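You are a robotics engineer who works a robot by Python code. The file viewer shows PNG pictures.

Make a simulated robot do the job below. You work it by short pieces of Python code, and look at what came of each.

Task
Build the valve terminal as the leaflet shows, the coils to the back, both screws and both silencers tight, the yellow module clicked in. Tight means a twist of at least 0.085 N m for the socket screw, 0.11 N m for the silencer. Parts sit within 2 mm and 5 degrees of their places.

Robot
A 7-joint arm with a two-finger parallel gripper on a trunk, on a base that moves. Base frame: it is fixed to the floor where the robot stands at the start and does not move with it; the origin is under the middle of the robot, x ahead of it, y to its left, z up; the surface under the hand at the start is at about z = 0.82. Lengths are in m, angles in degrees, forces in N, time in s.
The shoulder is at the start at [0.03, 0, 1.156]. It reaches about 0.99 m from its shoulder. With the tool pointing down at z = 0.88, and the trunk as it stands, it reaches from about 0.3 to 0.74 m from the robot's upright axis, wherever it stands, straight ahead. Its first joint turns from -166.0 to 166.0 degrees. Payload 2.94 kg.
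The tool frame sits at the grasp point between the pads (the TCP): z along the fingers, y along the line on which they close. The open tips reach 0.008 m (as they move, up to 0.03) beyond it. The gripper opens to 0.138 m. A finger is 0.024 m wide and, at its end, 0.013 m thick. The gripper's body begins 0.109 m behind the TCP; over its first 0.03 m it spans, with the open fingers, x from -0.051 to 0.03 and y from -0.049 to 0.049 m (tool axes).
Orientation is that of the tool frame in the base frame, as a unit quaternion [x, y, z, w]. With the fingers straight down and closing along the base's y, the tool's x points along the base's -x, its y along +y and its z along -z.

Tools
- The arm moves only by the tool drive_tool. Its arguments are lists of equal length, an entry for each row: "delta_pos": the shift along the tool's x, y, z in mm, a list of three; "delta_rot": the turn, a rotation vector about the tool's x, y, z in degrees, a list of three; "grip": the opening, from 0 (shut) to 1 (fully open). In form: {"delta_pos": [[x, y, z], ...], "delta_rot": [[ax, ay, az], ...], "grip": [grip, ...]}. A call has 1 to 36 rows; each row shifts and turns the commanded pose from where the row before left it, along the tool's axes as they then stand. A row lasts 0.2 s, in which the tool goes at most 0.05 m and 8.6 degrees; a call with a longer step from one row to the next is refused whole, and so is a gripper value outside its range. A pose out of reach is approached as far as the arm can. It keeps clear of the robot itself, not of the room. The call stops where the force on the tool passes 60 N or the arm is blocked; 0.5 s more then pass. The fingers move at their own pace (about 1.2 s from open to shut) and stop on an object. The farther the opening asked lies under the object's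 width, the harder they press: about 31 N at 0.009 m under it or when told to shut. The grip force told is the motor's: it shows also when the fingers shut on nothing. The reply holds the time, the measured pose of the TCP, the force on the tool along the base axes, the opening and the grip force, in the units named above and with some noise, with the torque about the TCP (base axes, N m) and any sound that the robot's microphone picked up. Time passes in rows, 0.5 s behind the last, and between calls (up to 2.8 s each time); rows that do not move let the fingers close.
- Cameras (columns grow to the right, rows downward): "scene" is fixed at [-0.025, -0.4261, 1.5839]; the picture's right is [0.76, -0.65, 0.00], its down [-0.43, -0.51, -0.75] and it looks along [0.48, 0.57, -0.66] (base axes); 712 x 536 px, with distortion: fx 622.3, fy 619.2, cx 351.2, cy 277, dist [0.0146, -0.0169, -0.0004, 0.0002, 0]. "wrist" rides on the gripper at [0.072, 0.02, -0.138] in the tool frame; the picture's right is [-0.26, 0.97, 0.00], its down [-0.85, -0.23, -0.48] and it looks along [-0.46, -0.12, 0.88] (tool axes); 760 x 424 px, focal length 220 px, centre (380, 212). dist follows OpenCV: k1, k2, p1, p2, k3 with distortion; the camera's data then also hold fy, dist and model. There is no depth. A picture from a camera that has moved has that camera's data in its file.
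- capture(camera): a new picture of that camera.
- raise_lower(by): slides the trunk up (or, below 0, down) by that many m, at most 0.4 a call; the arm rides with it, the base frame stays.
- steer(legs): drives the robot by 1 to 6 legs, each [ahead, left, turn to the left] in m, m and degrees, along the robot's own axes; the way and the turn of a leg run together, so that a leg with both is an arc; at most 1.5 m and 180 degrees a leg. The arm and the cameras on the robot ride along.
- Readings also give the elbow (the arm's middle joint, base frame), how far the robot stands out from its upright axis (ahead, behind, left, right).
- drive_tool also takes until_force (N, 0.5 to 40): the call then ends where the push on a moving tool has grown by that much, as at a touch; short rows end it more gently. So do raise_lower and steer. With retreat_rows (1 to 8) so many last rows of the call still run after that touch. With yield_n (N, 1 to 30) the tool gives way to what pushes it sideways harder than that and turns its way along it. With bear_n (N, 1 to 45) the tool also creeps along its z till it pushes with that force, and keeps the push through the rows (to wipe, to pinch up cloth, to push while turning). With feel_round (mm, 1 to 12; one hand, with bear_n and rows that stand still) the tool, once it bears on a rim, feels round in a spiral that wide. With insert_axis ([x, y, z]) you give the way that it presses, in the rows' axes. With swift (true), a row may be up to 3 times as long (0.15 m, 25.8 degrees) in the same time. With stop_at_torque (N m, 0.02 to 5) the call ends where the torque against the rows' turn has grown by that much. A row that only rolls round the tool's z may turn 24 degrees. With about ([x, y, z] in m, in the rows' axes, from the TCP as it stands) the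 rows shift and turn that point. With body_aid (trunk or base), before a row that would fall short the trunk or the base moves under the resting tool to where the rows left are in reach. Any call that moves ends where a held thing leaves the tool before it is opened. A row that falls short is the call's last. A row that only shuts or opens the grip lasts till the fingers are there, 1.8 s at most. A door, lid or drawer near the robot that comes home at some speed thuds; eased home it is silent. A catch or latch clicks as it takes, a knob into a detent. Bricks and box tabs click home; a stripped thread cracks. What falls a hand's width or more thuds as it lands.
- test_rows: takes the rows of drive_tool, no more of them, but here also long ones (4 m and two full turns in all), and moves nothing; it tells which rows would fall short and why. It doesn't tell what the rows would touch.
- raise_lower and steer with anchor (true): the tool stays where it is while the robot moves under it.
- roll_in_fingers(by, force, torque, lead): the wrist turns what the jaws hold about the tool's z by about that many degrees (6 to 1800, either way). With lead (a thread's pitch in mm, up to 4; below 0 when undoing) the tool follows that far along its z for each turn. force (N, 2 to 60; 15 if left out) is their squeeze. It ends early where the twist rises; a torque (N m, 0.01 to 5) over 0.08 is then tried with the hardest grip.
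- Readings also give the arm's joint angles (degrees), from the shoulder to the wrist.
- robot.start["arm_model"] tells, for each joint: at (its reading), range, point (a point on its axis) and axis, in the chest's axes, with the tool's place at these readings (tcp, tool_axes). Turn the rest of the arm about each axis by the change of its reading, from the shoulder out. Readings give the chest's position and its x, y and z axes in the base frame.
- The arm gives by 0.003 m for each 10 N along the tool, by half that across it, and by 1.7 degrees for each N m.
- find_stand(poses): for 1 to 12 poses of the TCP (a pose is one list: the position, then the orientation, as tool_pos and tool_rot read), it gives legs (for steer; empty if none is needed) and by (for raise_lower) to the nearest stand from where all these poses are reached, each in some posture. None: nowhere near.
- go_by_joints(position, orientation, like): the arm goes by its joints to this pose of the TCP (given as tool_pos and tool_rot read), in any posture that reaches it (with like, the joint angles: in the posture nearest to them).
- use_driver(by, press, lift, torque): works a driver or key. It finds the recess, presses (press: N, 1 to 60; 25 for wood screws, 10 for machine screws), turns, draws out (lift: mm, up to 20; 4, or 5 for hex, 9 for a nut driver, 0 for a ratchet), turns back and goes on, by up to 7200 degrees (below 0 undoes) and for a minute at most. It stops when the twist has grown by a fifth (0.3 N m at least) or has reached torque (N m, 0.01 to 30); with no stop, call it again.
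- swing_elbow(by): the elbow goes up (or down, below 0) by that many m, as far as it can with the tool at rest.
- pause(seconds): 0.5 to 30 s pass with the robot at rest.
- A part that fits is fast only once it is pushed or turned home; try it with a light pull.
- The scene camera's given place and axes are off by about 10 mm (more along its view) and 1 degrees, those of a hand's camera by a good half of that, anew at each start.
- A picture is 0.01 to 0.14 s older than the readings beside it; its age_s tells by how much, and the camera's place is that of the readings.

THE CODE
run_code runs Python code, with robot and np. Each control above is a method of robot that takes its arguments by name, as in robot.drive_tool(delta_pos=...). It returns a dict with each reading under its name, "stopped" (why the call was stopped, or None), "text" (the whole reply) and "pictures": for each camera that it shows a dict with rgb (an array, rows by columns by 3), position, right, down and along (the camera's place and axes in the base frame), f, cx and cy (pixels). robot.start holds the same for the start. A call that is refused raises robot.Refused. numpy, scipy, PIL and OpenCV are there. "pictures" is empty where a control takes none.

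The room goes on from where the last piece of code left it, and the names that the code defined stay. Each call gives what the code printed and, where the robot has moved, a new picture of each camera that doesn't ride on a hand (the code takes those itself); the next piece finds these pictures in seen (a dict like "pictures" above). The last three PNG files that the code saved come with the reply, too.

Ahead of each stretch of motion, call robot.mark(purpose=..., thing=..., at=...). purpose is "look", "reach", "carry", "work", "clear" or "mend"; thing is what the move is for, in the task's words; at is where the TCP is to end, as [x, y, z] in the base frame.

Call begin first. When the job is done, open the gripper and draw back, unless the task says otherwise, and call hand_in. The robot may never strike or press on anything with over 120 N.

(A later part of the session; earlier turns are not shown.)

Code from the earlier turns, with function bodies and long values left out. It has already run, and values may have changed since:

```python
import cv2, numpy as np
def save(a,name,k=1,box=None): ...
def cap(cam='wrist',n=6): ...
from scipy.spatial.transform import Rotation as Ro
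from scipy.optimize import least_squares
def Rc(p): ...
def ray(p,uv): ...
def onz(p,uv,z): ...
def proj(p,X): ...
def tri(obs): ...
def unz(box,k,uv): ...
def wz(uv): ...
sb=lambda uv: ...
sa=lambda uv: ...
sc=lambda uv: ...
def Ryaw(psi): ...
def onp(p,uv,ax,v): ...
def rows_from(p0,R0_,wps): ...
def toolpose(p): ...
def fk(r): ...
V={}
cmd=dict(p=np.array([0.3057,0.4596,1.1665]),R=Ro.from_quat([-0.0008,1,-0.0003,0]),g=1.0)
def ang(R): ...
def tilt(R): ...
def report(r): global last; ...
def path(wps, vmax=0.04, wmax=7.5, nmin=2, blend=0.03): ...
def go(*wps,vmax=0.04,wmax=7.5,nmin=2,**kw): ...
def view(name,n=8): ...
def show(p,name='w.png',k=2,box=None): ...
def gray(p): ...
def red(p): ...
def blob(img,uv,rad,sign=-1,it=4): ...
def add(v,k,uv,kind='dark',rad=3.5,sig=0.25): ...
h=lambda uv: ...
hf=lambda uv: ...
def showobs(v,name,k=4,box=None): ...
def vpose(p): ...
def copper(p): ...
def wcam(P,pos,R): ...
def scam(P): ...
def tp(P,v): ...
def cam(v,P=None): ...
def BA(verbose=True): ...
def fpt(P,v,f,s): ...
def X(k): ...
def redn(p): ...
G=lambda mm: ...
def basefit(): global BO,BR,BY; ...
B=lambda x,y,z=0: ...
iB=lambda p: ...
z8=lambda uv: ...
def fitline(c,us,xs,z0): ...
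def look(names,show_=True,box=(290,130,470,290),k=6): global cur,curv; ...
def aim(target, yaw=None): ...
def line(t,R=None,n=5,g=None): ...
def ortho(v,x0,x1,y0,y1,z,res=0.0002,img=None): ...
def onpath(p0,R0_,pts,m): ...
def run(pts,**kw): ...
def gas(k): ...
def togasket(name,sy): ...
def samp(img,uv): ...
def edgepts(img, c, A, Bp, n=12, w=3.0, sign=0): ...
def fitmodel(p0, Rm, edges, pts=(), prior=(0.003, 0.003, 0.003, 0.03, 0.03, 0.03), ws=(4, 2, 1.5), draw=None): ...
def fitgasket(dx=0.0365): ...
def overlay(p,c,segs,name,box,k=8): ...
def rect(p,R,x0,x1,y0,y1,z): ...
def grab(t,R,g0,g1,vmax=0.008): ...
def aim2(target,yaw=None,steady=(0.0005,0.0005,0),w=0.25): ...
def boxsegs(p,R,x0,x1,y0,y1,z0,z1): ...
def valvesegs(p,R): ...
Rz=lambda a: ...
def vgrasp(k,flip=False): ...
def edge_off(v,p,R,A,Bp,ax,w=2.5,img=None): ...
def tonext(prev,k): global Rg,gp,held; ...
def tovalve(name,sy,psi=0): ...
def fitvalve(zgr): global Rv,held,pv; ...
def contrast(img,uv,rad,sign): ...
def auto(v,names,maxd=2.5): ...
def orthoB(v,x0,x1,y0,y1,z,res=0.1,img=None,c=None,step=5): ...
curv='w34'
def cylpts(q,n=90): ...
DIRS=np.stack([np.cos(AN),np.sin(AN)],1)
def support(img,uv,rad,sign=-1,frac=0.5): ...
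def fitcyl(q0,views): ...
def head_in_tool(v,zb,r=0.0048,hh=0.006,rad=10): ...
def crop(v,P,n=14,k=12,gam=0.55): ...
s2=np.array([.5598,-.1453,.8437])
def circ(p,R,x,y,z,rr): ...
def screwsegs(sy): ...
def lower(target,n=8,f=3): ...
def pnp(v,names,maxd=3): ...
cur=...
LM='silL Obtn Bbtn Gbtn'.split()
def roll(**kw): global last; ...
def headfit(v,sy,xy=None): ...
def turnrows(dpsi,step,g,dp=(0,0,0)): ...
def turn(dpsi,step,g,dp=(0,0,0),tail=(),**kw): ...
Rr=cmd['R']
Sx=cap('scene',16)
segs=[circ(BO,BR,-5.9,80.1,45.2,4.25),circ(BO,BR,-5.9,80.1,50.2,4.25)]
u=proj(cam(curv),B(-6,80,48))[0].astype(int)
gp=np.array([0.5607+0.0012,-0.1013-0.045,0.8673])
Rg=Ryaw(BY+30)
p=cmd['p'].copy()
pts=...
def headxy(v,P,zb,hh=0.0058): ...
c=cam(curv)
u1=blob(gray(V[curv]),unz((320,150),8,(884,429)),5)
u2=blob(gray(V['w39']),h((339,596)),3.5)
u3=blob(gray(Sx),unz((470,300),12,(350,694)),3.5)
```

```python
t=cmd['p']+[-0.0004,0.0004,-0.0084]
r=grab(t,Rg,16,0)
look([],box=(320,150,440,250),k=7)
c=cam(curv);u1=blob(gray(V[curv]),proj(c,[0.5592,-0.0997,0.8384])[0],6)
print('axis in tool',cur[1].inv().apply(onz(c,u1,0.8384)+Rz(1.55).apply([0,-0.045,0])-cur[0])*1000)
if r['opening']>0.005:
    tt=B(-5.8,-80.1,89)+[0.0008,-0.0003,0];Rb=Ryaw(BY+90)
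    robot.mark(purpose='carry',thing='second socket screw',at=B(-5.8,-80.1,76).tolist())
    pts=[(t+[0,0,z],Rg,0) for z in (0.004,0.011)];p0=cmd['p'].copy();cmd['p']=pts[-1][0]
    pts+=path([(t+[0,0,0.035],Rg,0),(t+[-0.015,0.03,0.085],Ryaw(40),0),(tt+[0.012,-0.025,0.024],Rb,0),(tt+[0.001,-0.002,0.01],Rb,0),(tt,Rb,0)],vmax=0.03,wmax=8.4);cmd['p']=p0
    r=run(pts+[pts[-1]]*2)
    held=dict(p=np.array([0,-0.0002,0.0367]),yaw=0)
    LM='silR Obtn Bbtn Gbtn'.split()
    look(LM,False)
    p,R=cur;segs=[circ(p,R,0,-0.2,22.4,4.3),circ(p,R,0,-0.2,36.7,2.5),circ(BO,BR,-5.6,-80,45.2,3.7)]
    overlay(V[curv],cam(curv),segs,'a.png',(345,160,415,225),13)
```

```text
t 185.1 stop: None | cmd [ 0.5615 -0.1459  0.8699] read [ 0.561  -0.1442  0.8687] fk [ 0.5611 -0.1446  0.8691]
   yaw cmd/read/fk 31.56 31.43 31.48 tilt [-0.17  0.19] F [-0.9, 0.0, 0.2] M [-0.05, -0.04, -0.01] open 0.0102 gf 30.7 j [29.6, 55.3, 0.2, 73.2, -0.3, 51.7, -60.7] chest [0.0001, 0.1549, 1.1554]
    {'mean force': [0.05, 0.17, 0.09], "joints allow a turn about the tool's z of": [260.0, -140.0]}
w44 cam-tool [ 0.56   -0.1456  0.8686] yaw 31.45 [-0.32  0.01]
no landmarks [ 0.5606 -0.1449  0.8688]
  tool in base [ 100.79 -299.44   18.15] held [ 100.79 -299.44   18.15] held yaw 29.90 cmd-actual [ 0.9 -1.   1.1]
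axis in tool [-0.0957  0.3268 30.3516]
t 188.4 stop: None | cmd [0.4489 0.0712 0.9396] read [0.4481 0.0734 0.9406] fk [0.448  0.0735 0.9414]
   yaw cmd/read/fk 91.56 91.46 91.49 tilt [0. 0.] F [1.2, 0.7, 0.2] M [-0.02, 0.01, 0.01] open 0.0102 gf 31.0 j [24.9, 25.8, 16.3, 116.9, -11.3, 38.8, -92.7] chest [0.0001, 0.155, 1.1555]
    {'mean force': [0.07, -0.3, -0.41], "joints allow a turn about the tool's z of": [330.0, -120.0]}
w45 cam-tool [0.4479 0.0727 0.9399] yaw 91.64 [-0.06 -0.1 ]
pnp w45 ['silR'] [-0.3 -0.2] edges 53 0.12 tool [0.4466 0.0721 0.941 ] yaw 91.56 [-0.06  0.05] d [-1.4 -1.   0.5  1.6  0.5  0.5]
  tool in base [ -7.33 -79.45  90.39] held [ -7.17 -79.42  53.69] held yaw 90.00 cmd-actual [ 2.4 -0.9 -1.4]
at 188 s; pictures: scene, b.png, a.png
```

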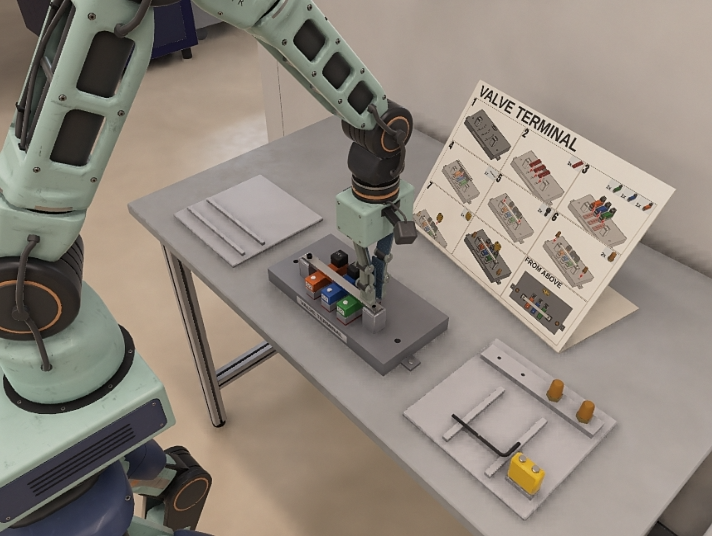

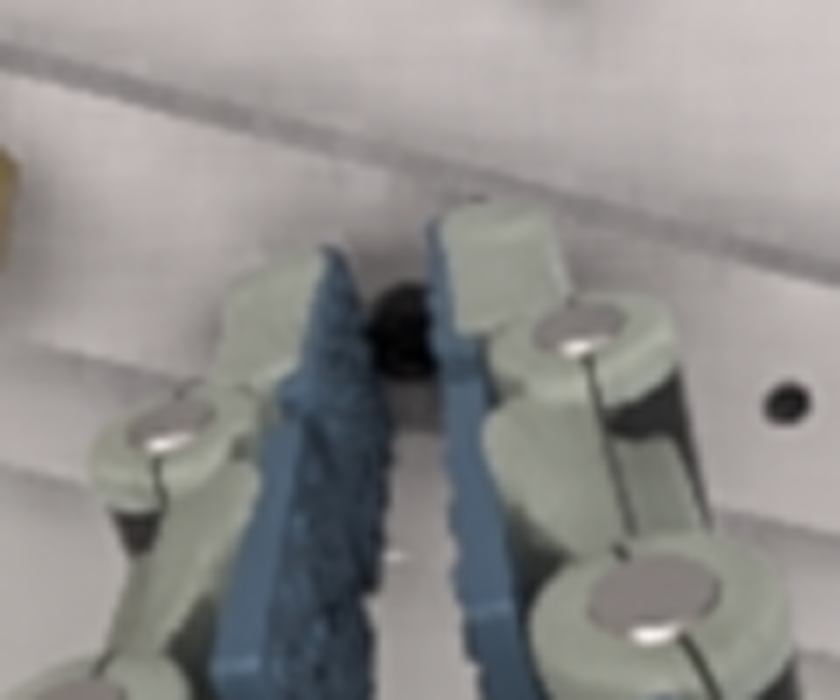

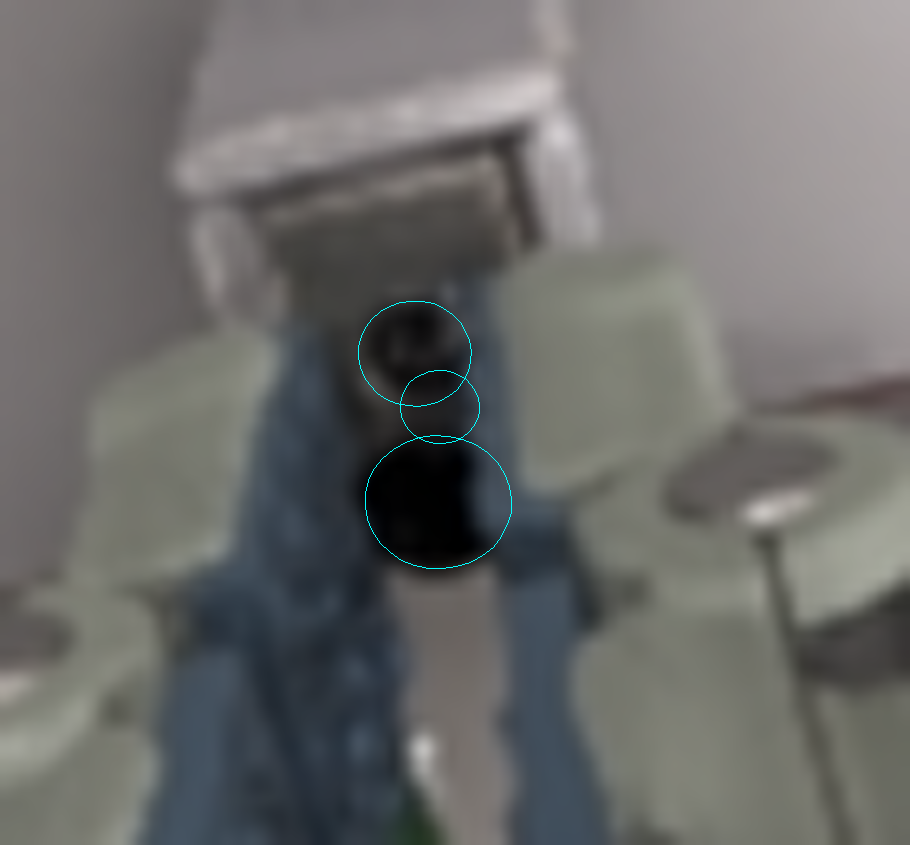

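```python
held['p'][0]=-0.0002
t,Rr=aim2(B(-5.8,-80.1,33),None,steady=(0.0015,-0.0008,0),w=0.5)
pts=line(t,Rr,10);pts=[(np.r_[t[:2],q[2]],Q,g) for q,Q,g in pts]
r=run(pts,until_force=3)
look(LM,box=(335,150,425,235),k=9)
```

```text
t 190.6 stop: stopped in row 8: the force on the tool changed by as much as was asked; the commanded pose now lies on the row's line, as far along as the tool got | cmd [0.4499 0.0704 0.9271] read [0.4486 0.073  0.9264] fk [0.4486 0.0728 0.928 ]
   yaw cmd/read/fk 91.56 91.46 91.57 tilt [0. 0.] F [-2.0, 0.8, 0.5] M [0.03, 0.02, -0.02] open 0.0102 gf 31.6 j [24.5, 27.6, 15.8, 116.9, -12.1, 37.2, -92.2] chest [-0.0001, 0.1551, 1.1554]
    {"joints allow a turn about the tool's z of": [330.0, -120.0], 'stopped in row 8': "the force on the tool changed by as much as was asked; the commanded pose now lies on the row's line, as far along as the tool got"}
w46 cam-tool [0.4489 0.0717 0.9276] yaw 91.50 [-0.12 -0.07]
pnp w46 ['silR'] [-0.5  0. ] edges 54 0.16 tool [0.4474 0.0714 0.9275] yaw 91.53 [-0.12  0.06] d [-1.4 -1.1  0.3  1.6  0.3  0.4]
  tool in base [ -6.55 -80.2   76.85] held [ -6.42 -79.95  40.15] held yaw 89.97 cmd-actual [ 2.5 -1.  -0.3]
at 191 s; pictures: scene, b.png
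```

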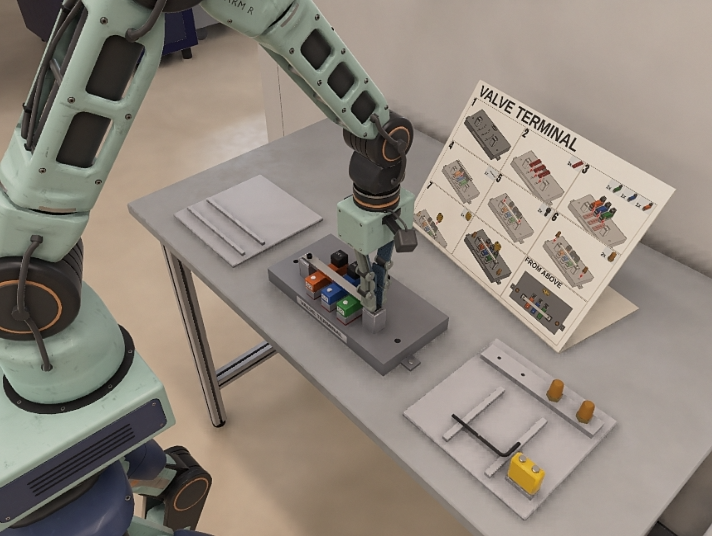

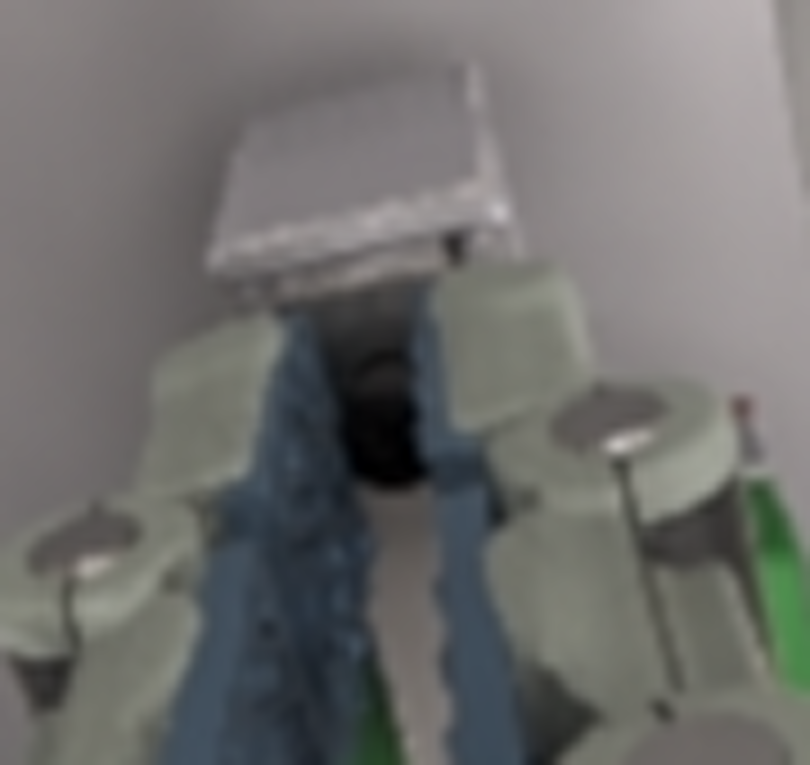

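```python
robot.mark(purpose='work',thing='second socket screw',at=B(-5.8,-80.1,74.5).tolist())
r=turn(-210,15,0,dp=(0,0,-0.0012),stop_at_torque=0.09)
look(LM,box=(335,150,425,235),k=9);show(V[curv])
```

```text
t 193.8 stop: None | cmd [0.4499 0.0704 0.9259] read [0.4485 0.0727 0.9259] fk [0.4481 0.0725 0.9274]
   yaw cmd/read/fk -118.44 -118.56 -118.59 tilt [-0.1  -0.06] F [-2.5, 2.5, 1.3] M [0.06, 0.07, 0.01] open 0.0102 gf 31.2 j [-17.1, 31.1, -34.1, 117.0, 26.8, 39.8, 84.4] chest [-0.0003, 0.1552, 1.1555]
    {"joints allow a turn about the tool's z of": [120.0, -330.0]}
w47 cam-tool [0.4472 0.0723 0.9263] yaw -118.59 [-0.16 -0.05]
pnp w47 ['Obtn', 'Bbtn', 'Gbtn'] [ 0.1 -0.4  0.  -0.   0.2 -0.1] edges 27 0.17 tool [0.4484 0.0714 0.9267] yaw -118.57 [-0.17 -0.05] d [ 0.5 -1.1  0.3  0.   0.7  0.2]
  tool in base [ -5.52 -80.16  76.07] held [ -5.9  -80.26  39.37] held yaw -120.13 cmd-actual [ 1.5 -1.  -0.8]
at 194 s; pictures: scene, b.png, w.png
```

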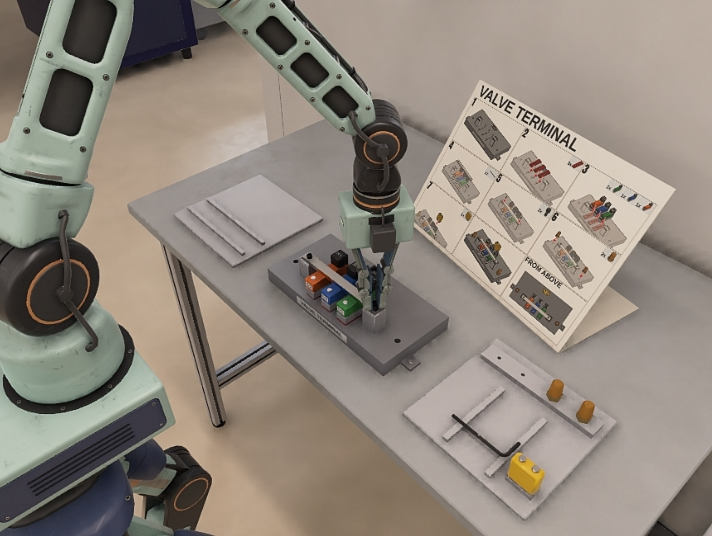

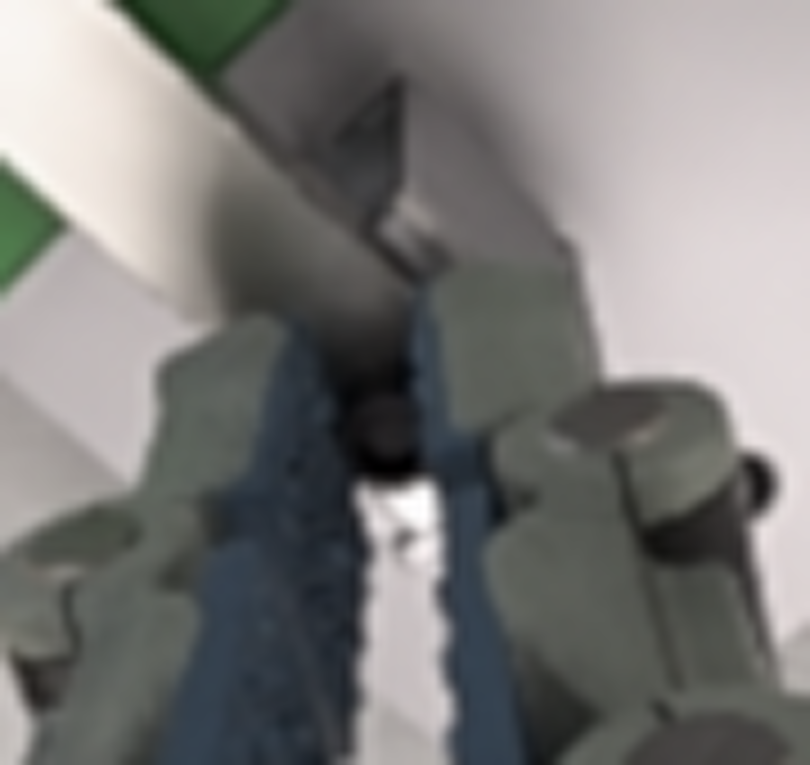

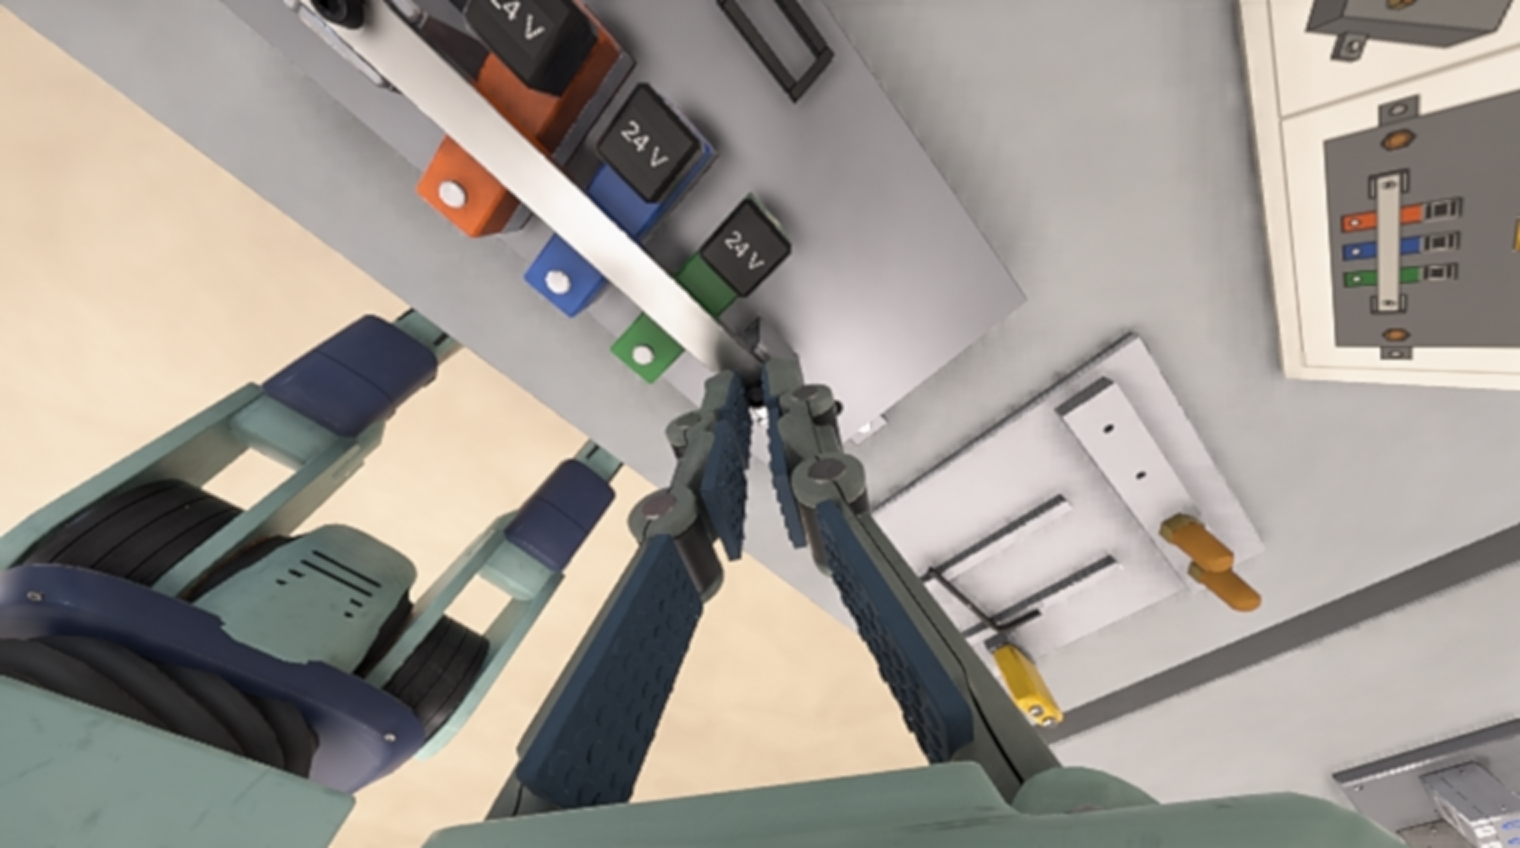

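```python
def back(dpsi,gopen,gshut=0,dp=(0,0,0)):
    pts=[(cmd['p'],cmd['R'],G(gopen))]+turnrows(dpsi,22,G(gopen),dp);pts+=[pts[-1],pts[-1],(pts[-1][0],pts[-1][1],G(gshut))]
    return run(pts)
r=back(210,16,dp=(-0.0005,0.0005,0.0005))
r=turn(-210,15,0,dp=(0,0,-0.0006),stop_at_torque=0.09)
look(LM,box=(335,150,425,235),k=9)
if not r['stopped']:
    r=back(240,16)
    r=turn(-240,15,0,dp=(0,0,-0.00055),stop_at_torque=0.09)
    look(LM,False);save(V[curv]['rgb'],'a.png',9,(335,150,425,235))
```

```text
t 197.4 stop: None | cmd [0.4494 0.0709 0.9264] read [0.4483 0.0729 0.9257] fk [0.4484 0.0731 0.9264]
   yaw cmd/read/fk 91.56 91.94 91.86 tilt [-0.08 -0.24] F [-1.0, -0.4, -0.2] M [-0.01, 0.04, -0.01] open 0.0102 gf 30.6 j [25.8, 27.9, 17.5, 117.1, -13.8, 37.0, -90.9] chest [0.0, 0.1549, 1.1554]
    {'mean force': [-0.44, -0.08, 0.11], "joints allow a turn about the tool's z of": [330.0, -120.0]}
t 200.6 stop: None | cmd [0.4494 0.0709 0.9258] read [0.4484 0.073  0.9252] fk [0.4488 0.0732 0.9263]
   yaw cmd/read/fk -118.44 -118.25 -118.34 tilt [-0.02  0.26] F [-0.2, -0.2, 0.3] M [-0.03, 0.05, 0.03] open 0.0092 gf 30.8 j [-16.8, 31.2, -33.8, 117.0, 27.2, 39.7, 83.8] chest [0.0001, 0.1549, 1.1558]
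    {"joints allow a turn about the tool's z of": [120.0, -330.0]}
w48 cam-tool [0.4474 0.0731 0.9263] yaw -118.37 [-0.19  0.22]
pnp w48 ['Obtn', 'Bbtn', 'Gbtn'] [ 0.2 -0.5  0.1 -0.1  0.1 -0. ] edges 26 0.19 tool [0.4486 0.0716 0.9255] yaw -118.28 [-0.14  0.25] d [ 0.5 -1.5 -0.4  0.1  0.7  0.8]
  tool in base [ -5.35 -80.    74.85] held [ -5.71 -79.91  38.16] held yaw -119.84 cmd-actual [ 0.8 -0.7  0.4]
t 204.2 stop: None | cmd [0.4494 0.0709 0.9258] read [0.4483 0.0731 0.9252] fk [0.4483 0.0727 0.9261]
   yaw cmd/read/fk 121.56 121.69 121.71 tilt [-0.06 -0.1 ] F [-1.4, 0.0, -0.1] M [-0.04, 0.07, 0.01] open 0.01 gf 30.8 j [30.8, 28.8, 23.4, 117.2, -18.5, 37.5, -116.8] chest [0.0001, 0.1549, 1.1558]
    {'mean force': [-0.49, -0.16, 0.13], "joints allow a turn about the tool's z of": [360.0, -90.0]}
t 207.8 stop: None | cmd [0.4494 0.0709 0.9253] read [0.4478 0.0718 0.9249] fk [0.4479 0.0731 0.9254]
   yaw cmd/read/fk -118.44 -118.56 -118.48 tilt [0.14 0.22] F [-2.0, -1.1, 1.0] M [0.0, 0.03, 0.0] open 0.0091 gf 30.2 j [-16.7, 31.1, -33.6, 117.3, 27.1, 39.3, 84.0] chest [0.0002, 0.1548, 1.1558]
    {"joints allow a turn about the tool's z of": [120.0, -330.0]}
w49 cam-tool [0.4471 0.073  0.9257] yaw -118.60 [-0.02  0.13]
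pnp w49 ['Obtn', 'Bbtn', 'Gbtn'] [ 0.2 -0.1 -0.  -0.1  0.1 -0. ] edges 26 0.14 tool [0.4485 0.0716 0.9249] yaw -118.55 [0.01 0.16] d [ 0.9 -1.  -0.4 -0.2  0.5 -0. ]
  tool in base [ -5.43 -80.05  74.29] held [ -5.7  -80.02  37.59] held yaw -120.11 cmd-actual [ 0.9 -0.7  0.4]
at 208 s; pictures: scene, b.png, a.png
```

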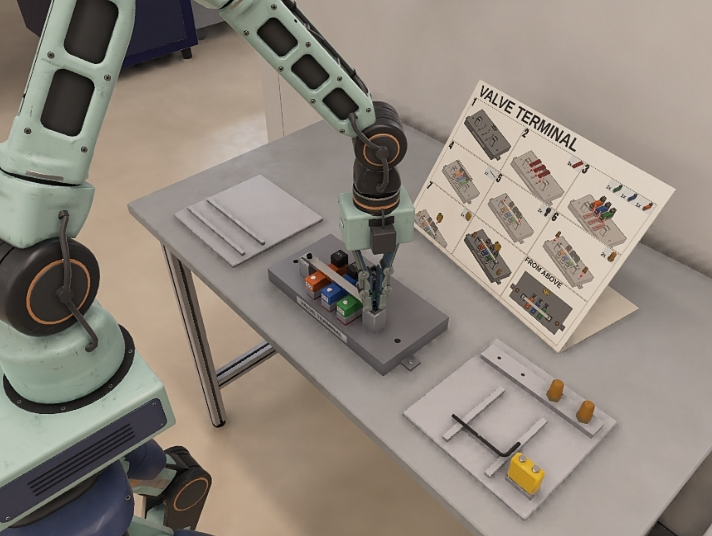

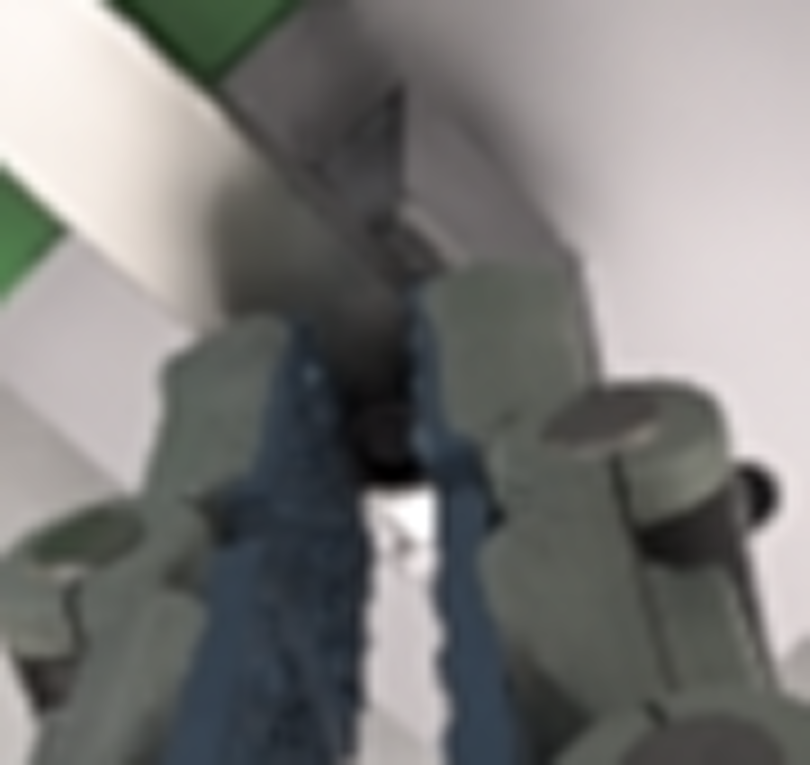

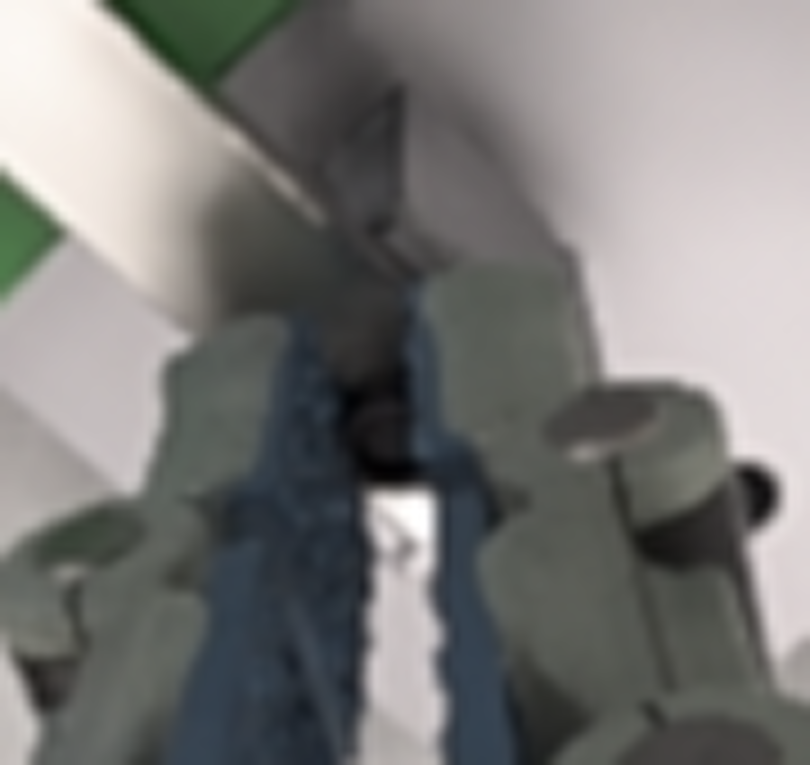

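```python
import io,contextlib
def brief(r): print('  stop',r['stopped'],'yaw %.1f'%ang(Ro.from_quat(r['tool_rot']))[2],'z',r['tool_pos'][2],'F',r['wrist_force'],'M',r['moment'],'open',r['opening'],[ (k,v) for k,v in r.items() if 'sound' in k or 'hear' in k])
def quiet(f,*a,**k):
    with contextlib.redirect_stdout(io.StringIO()): return f(*a,**k)
def faredge(v,sy):
    c=cam(v);d=B(-5.9,sy,0)-c['position'];d[2]=0;d/=np.linalg.norm(d);zs=np.arange(46,60,0.1)
    u=proj(c,np.array([B(-5.9,sy,z)+d*0.00425 for z in zs]));a=samp(gray(V[v]),u[None])[0];th=a[:20].mean()+0.4*(a.max()-a[:20].mean())
    return round(zs[np.argmax(a>th)],1)
print([(v,faredge(v,-80.1)) for v in ('w46','w47','w48','w49')],[(v,faredge(v,80.2)) for v in ('w39','w40','w41','w42')])
tot=660
for i in range(6):
    r=quiet(back,240,16,dp=(0,0,0.0006 if i==0 else 0.0005));o=r['opening']
    r=quiet(turn,-240,15,0,dp=(0,0,-0.0005),stop_at_torque=0.08);brief(r)
    quiet(look,LM,box=(335,150,425,235),k=9);tot+=121.5-ang(cur[1])[2];print(o,'total',round(tot),'tool',iB(cur[0]),'head top',faredge(curv,-80.1))
    if r['stopped']: break
```

```text
[('w46', np.float64(55.4)), ('w47', np.float64(54.4)), ('w48', np.float64(53.2)), ('w49', np.float64(52.3))] [('w39', np.float64(55.0)), ('w40', np.float64(53.8)), ('w41', np.float64(51.5)), ('w42', np.float64(50.8))]
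  stop None yaw -118.7 z 0.9268 F [-1.4, -2.4, 0.5] M [-0.03, 0.01, 0.02] open 0.0091 []
0.0091 total 900 tool [ -5.55 -80.17  75.62] head top 52.2
  stop None yaw -118.5 z 0.9256 F [-1.2, -2.2, -0.5] M [-0.07, 0.05, -0.01] open 0.0085 []
0.0085 total 1140 tool [ -5.19 -79.85  74.82] head top 51.3
  stop stopped in row 9: the held thing left the tool; the commanded pose is now the measured one yaw -10.2 z 0.9262 F [0.4, 0.2, 1.4] M [0.0, 0.01, -0.01] open 0.0003 []
0.0085 total 1272 tool [ -4.7  -79.43  76.86] head top 47.3
at 229 s; pictures: scene, b.png
```

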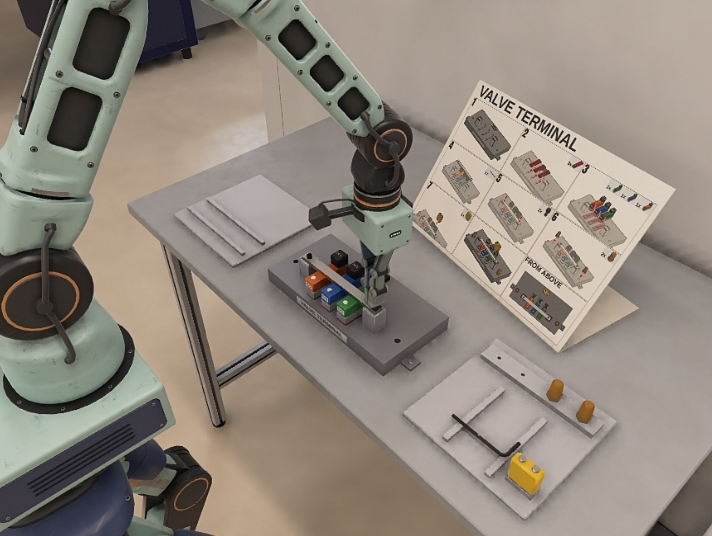

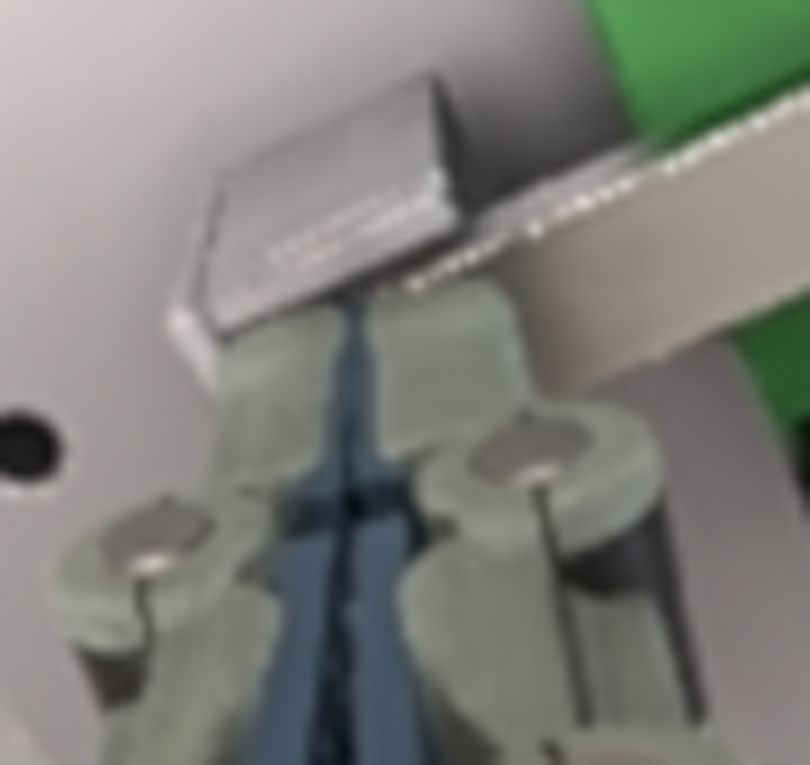

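```python
robot.mark(purpose='mend',thing='second socket screw',at=B(-5.8,-80.1,74.1).tolist())
cmd['p']=cur[0].copy();cmd['R']=cur[1];Rr=Ryaw(ang(cur[1])[2])
t=B(-5.8,-80.1,74.2)
up=np.r_[t[:2],cmd['p'][2]+0.0005]
r=run([(up,Rr,G(8)),(up,Rr,G(16)),((up+t)/2,Rr,G(16)),(t,Rr,G(16)),(t,Rr,G(16)),(t,Rr,G(16))])
held=dict(p=np.array([0,0,0.025]),yaw=0)
look(LM,box=(335,150,425,235),k=9);print(faredge(curv,-80.1))
```

```text
t 230.1 stop: None | cmd [0.4481 0.0715 0.9248] read [0.4473 0.0727 0.9264] fk [0.4485 0.0731 0.9264]
   yaw cmd/read/fk -10.30 -10.21 -10.29 tilt [-0.1   0.12] F [0.1, 0.0, 0.4] M [0.0, -0.01, 0.02] open 0.0161 gf 0.0 j [4.3, 27.0, -8.2, 117.2, 6.5, 36.2, -6.5] chest [0.0001, 0.1549, 1.1553]
    {'mean force': [-0.14, 0.23, -0.18], "joints allow a turn about the tool's z of": [230.0, -220.0]}
w53 cam-tool [0.447  0.0728 0.9261] yaw -10.38 [0.03 0.06]
pnp w53 ['silR', 'Obtn', 'Bbtn', 'Gbtn'] [-0.1  0.2  0.2  0.1 -0.  -0.1 -0.1 -0. ] edges 57 0.12 tool [0.4477 0.0717 0.9255] yaw -10.32 [0.03 0.05] d [ 0.3 -1.1 -0.8 -0.8 -0.7 -0.5]
  tool in base [ -6.23 -79.93  74.9 ] held [ -6.21 -79.9   49.9 ] held yaw -11.88 cmd-actual [ 0.4 -0.2 -0.7]
51.4
at 230 s; pictures: scene, b.png
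```

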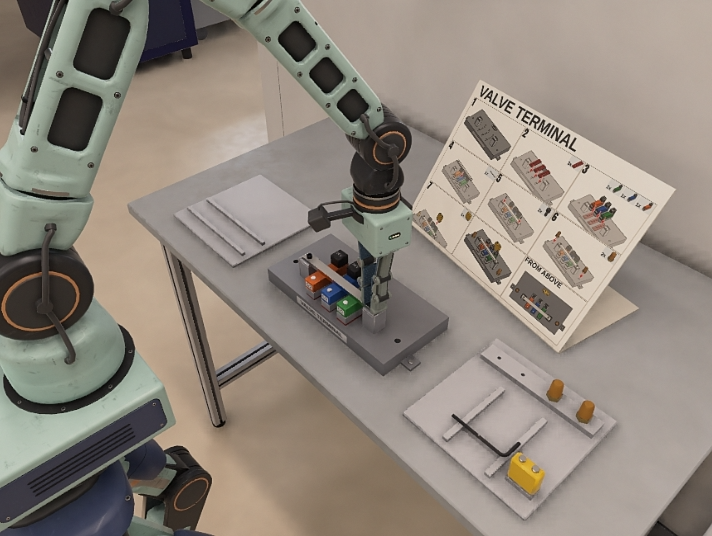

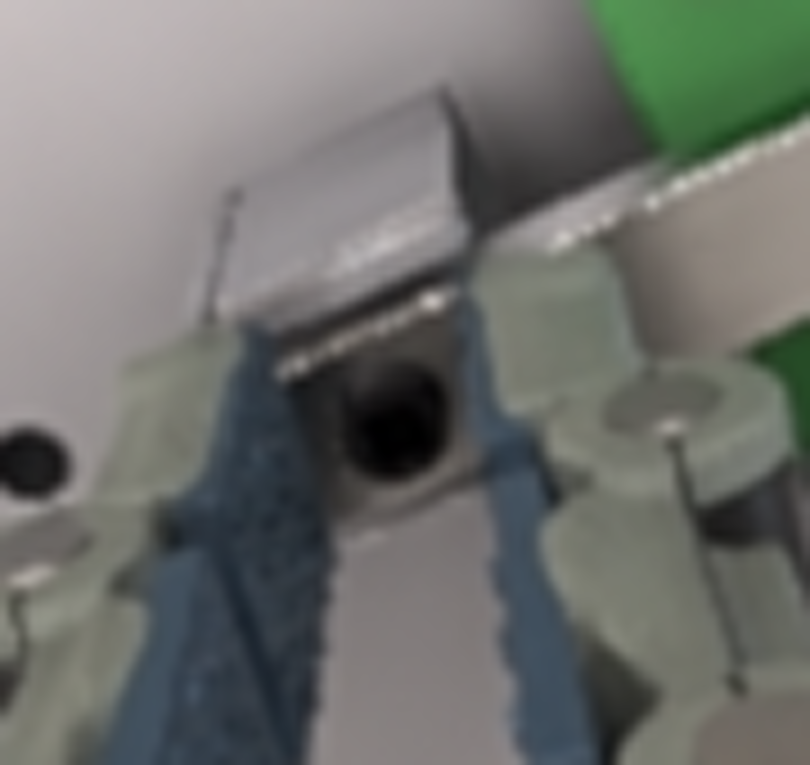

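```python
t=cmd['p']+[0.0002,0,-0.001]
r=run([(t,Rr,G(16)),(t,Rr,G(16)),(t,Rr,G(16)),(t,Rr,0)])
robot.mark(purpose='work',thing='second socket screw',at=t.tolist())
r=turn(-130,5,0,stop_at_torque=0.12)
look(LM,box=(335,150,425,235),k=9);print(faredge(curv,-80.1))
```

```text
t 231.4 stop: None | cmd [0.4483 0.0715 0.9238] read [0.4479 0.0727 0.9236] fk [0.4486 0.0729 0.925 ]
   yaw cmd/read/fk -10.30 -10.21 -10.29 tilt [-0.1   0.12] F [-0.8, 0.3, -0.3] M [0.02, -0.02, -0.03] open 0.0096 gf 31.1 j [4.3, 27.2, -8.2, 117.2, 6.5, 36.0, -6.5] chest [0.0001, 0.155, 1.1553]
    {'mean force': [-0.09, 0.18, 0.03], "joints allow a turn about the tool's z of": [230.0, -220.0]}
t 237.0 stop: None | cmd [0.4483 0.0715 0.9238] read [0.4475 0.0724 0.9239] fk [0.448  0.073  0.9248]
   yaw cmd/read/fk -140.30 -140.48 -140.51 tilt [-0.36 -0.01] F [-4.3, 0.1, 2.2] M [-0.06, 0.09, 0.04] open 0.0088 gf 31.5 j [-21.1, 33.2, -39.2, 116.8, 31.6, 41.3, 102.4] chest [-0.0004, 0.155, 1.1553]
    {"joints allow a turn about the tool's z of": [100.0, -350.0]}
w54 cam-tool [0.4484 0.0721 0.9244] yaw -140.58 [-0.35  0.12]
pnp w54 ['silR', 'Obtn', 'Bbtn', 'Gbtn'] [ 0.1  0.4 -0.4 -0.4  0.  -0.  -0.  -0.1] edges 47 0.14 tool [0.4481 0.071  0.9239] yaw -140.50 [-0.42 -0.02] d [ 0.1 -1.4 -0.3 -1.5  0.7  0.4]
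  tool in base [ -5.84 -80.57  73.31] held [ -6.03 -80.57  48.31] held yaw -142.06 cmd-actual [ 0.2  0.5 -0.1]
50.9
at 237 s; pictures: scene, b.png
```

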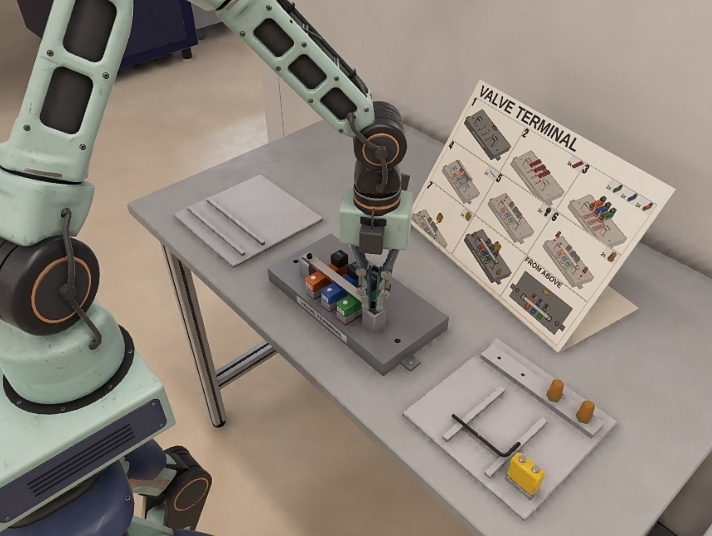

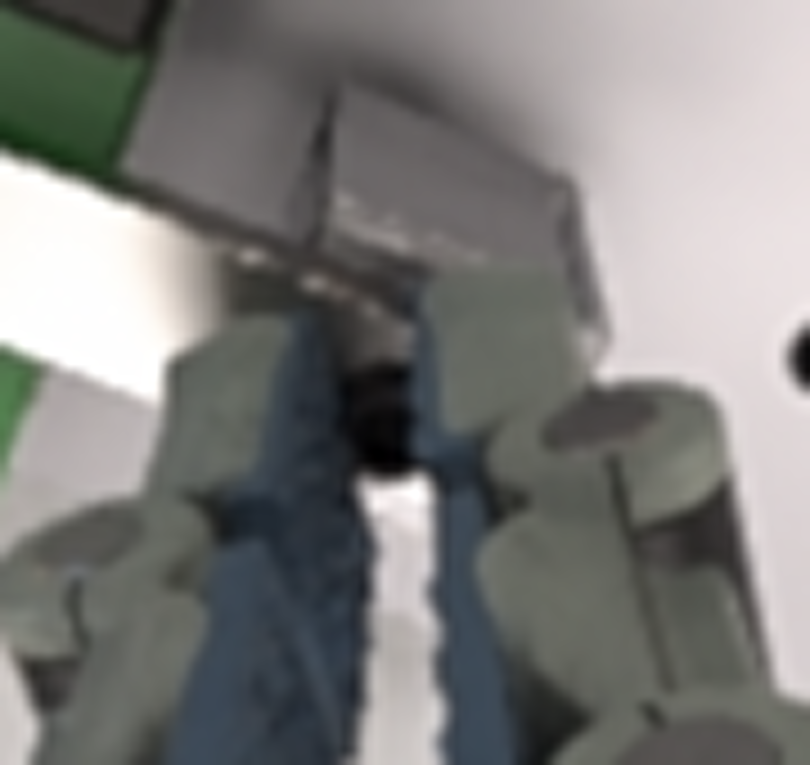

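```python
r=back(200,16,dp=(-0.0002,0.0001,0.0003))
r=turn(-180,7.5,0,dp=(0,0,-0.0002),stop_at_torque=0.11)
look(LM,box=(335,150,425,235),k=9);print(faredge(curv,-80.1))
```

```text
t 241.0 stop: None | cmd [0.4481 0.0716 0.9241] read [0.4476 0.0726 0.9233] fk [0.4475 0.0725 0.9238]
   yaw cmd/read/fk 59.70 59.84 59.80 tilt [-0.04 -0.16] F [-1.5, 1.9, 0.2] M [0.02, 0.08, 0.02] open 0.0099 gf 30.9 j [19.6, 27.4, 9.9, 117.3, -7.9, 36.0, -64.1] chest [0.0, 0.1551, 1.1552]
    {'mean force': [-0.92, 0.81, 0.03], "joints allow a turn about the tool's z of": [300.0, -150.0]}
t 246.8 stop: stopped in row 19: the torque grew by the amount asked; the commanded pose is now the measured one | cmd [0.4477 0.0728 0.9241] read [0.4479 0.0726 0.9239] fk [0.4482 0.0729 0.9246]
   yaw cmd/read/fk -73.63 -73.58 -73.69 tilt [-0.18  0.14] F [0.5, 0.5, 0.2] M [0.01, 0.03, -0.04] open 0.0087 gf 31.1 j [-7.3, 28.9, -22.1, 116.9, 17.4, 37.7, 47.5] chest [0.0001, 0.155, 1.1552]
    {"joints allow a turn about the tool's z of": [160.0, -290.0], 'stopped in row 19': 'the torque grew by the amount asked; the commanded pose is now the measured one'}
w55 cam-tool [0.4484 0.0713 0.9236] yaw -73.74 [-0.34  0.27]
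pnp w55 ['Bbtn', 'Gbtn'] [ 0.1 -0.2  0.2  0.1] edges 23 0.29 tool [0.4482 0.0717 0.9235] yaw -73.74 [-0.33  0.16] d [ 0.  -0.4 -0.5 -0.5  0.6 -1.2]
  tool in base [ -5.72 -79.9   72.88] held [ -5.86 -79.83  47.88] held yaw -75.30 cmd-actual [-0.1 -0.1  0.6]
49.4
at 247 s; pictures: scene, b.png
```

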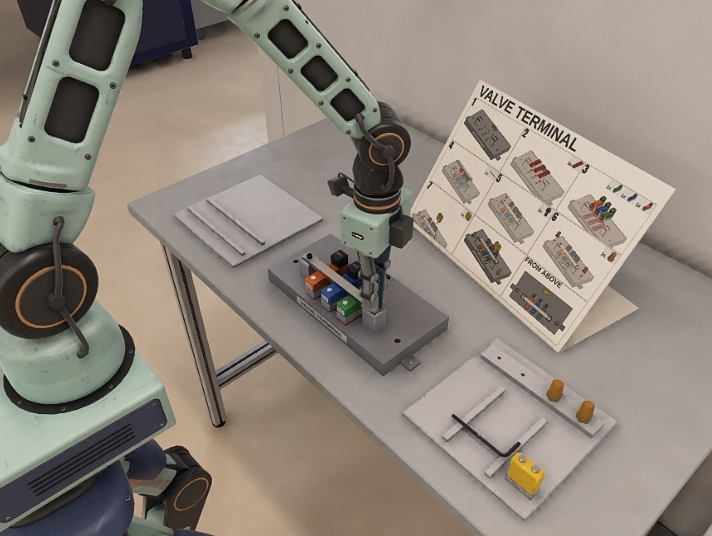

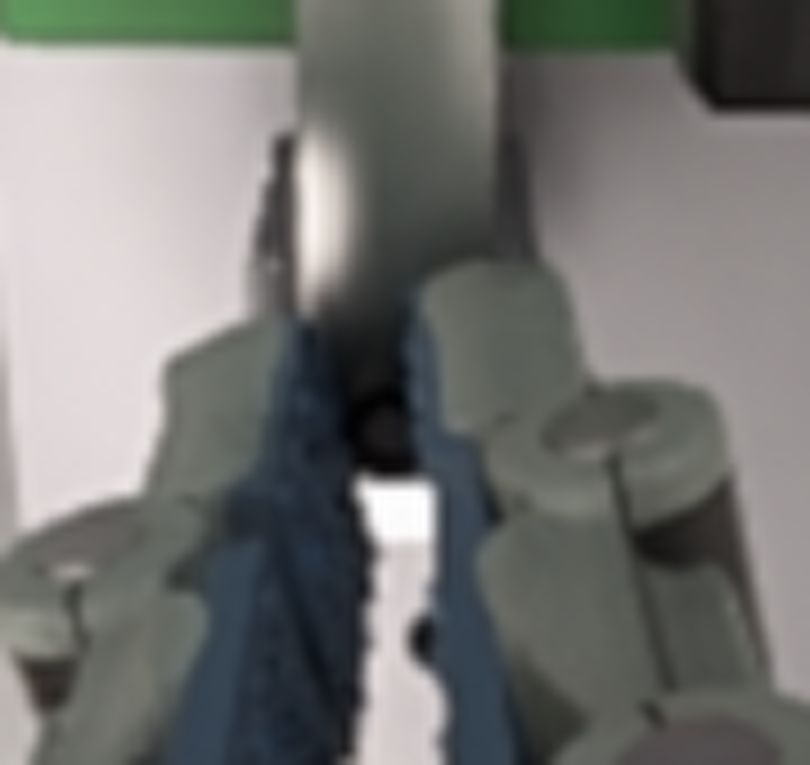

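```python
for i in range(5):
    r=turn(-2,2,0,tail=[0])
    if r['moment'][2]>0.135 or r['stopped']: break
```

```text
t 247.3 stop: None | cmd [0.4481 0.0716 0.9241] read [0.4479 0.0726 0.924 ] fk [0.4486 0.0725 0.9251]
   yaw cmd/read/fk -75.63 -75.46 -75.48 tilt [-0.25  0.05] F [-0.5, -0.5, 0.7] M [0.02, -0.01, 0.06] open 0.0087 gf 30.5 j [-7.6, 28.9, -22.5, 116.9, 17.7, 37.7, 49.0] chest [0.0001, 0.155, 1.1553]
    {"joints allow a turn about the tool's z of": [160.0, -290.0]}
t 247.8 stop: None | cmd [0.4481 0.0716 0.9241] read [0.4479 0.0726 0.924 ] fk [0.4488 0.0724 0.9248]
   yaw cmd/read/fk -77.63 -77.25 -77.35 tilt [-0.27  0.21] F [-0.6, 0.4, -0.6] M [0.01, 0.03, 0.11] open 0.0087 gf 31.6 j [-7.9, 29.0, -22.9, 116.9, 18.1, 37.7, 50.5] chest [0.0001, 0.155, 1.1553]
    {"joints allow a turn about the tool's z of": [160.0, -290.0]}
t 248.3 stop: None | cmd [0.4481 0.0716 0.9241] read [0.448  0.0726 0.924 ] fk [0.4485 0.0723 0.9252]
   yaw cmd/read/fk -79.63 -79.38 -79.46 tilt [-0.35  0.29] F [-2.0, 1.7, -0.8] M [-0.03, 0.01, 0.17] open 0.0087 gf 31.4 j [-8.2, 29.1, -23.4, 116.8, 18.6, 38.0, 52.1] chest [-0.0001, 0.1551, 1.1553]
    {"joints allow a turn about the tool's z of": [160.0, -290.0]}
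at 248 s; pictures: scene
```

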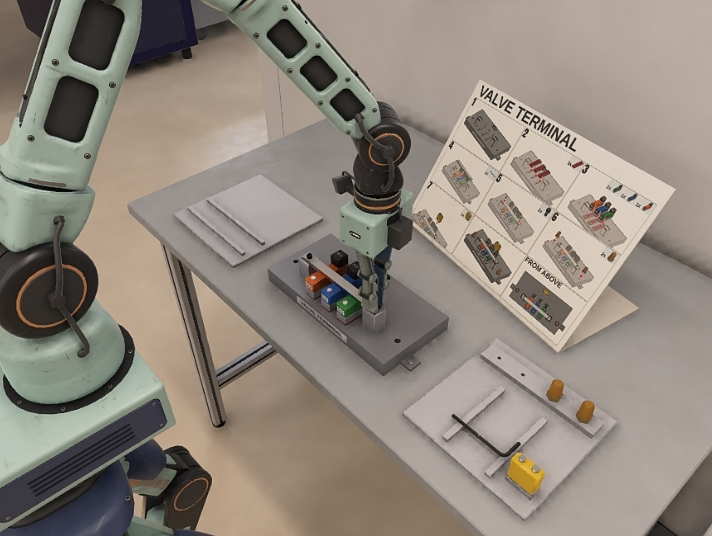

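```python
h1=np.array([0.5592,-0.0999,0.8384])
SIL=[h1+Rz(1.55).apply([0,-0.1,0]),h1+Rz(1.55).apply([0,-0.15,0])]
def hexa(p,R,z,af,ph=0):
    a=np.radians(np.arange(7)*60+ph);rr=af/np.sqrt(3);return p+R.apply(np.stack([rr*np.cos(a),rr*np.sin(a),np.full(7,z)],1)/1000)
def silsegs(p,R): return [hexa(p,R,0,17),hexa(p,R,7,17),circ(p,R,0,0,7,8),circ(p,R,0,0,35,6)]
outs=[]
for v in ('w30','w35','w29'):
    u=proj(cam(v),(SIL[0]+SIL[1])/2+[0,0,0.018])[0].astype(int);u[0]=max(u[0],60)
    overlay(V[v],cam(v),silsegs(SIL[0],Rz(1.55))+silsegs(SIL[1],Rz(1.55)),v+'.png',(u[0]-60,u[1]-55,u[0]+60,u[1]+50),8)
```

```text
at 248 s; pictures: w30.png, w35.png, w29.png
```

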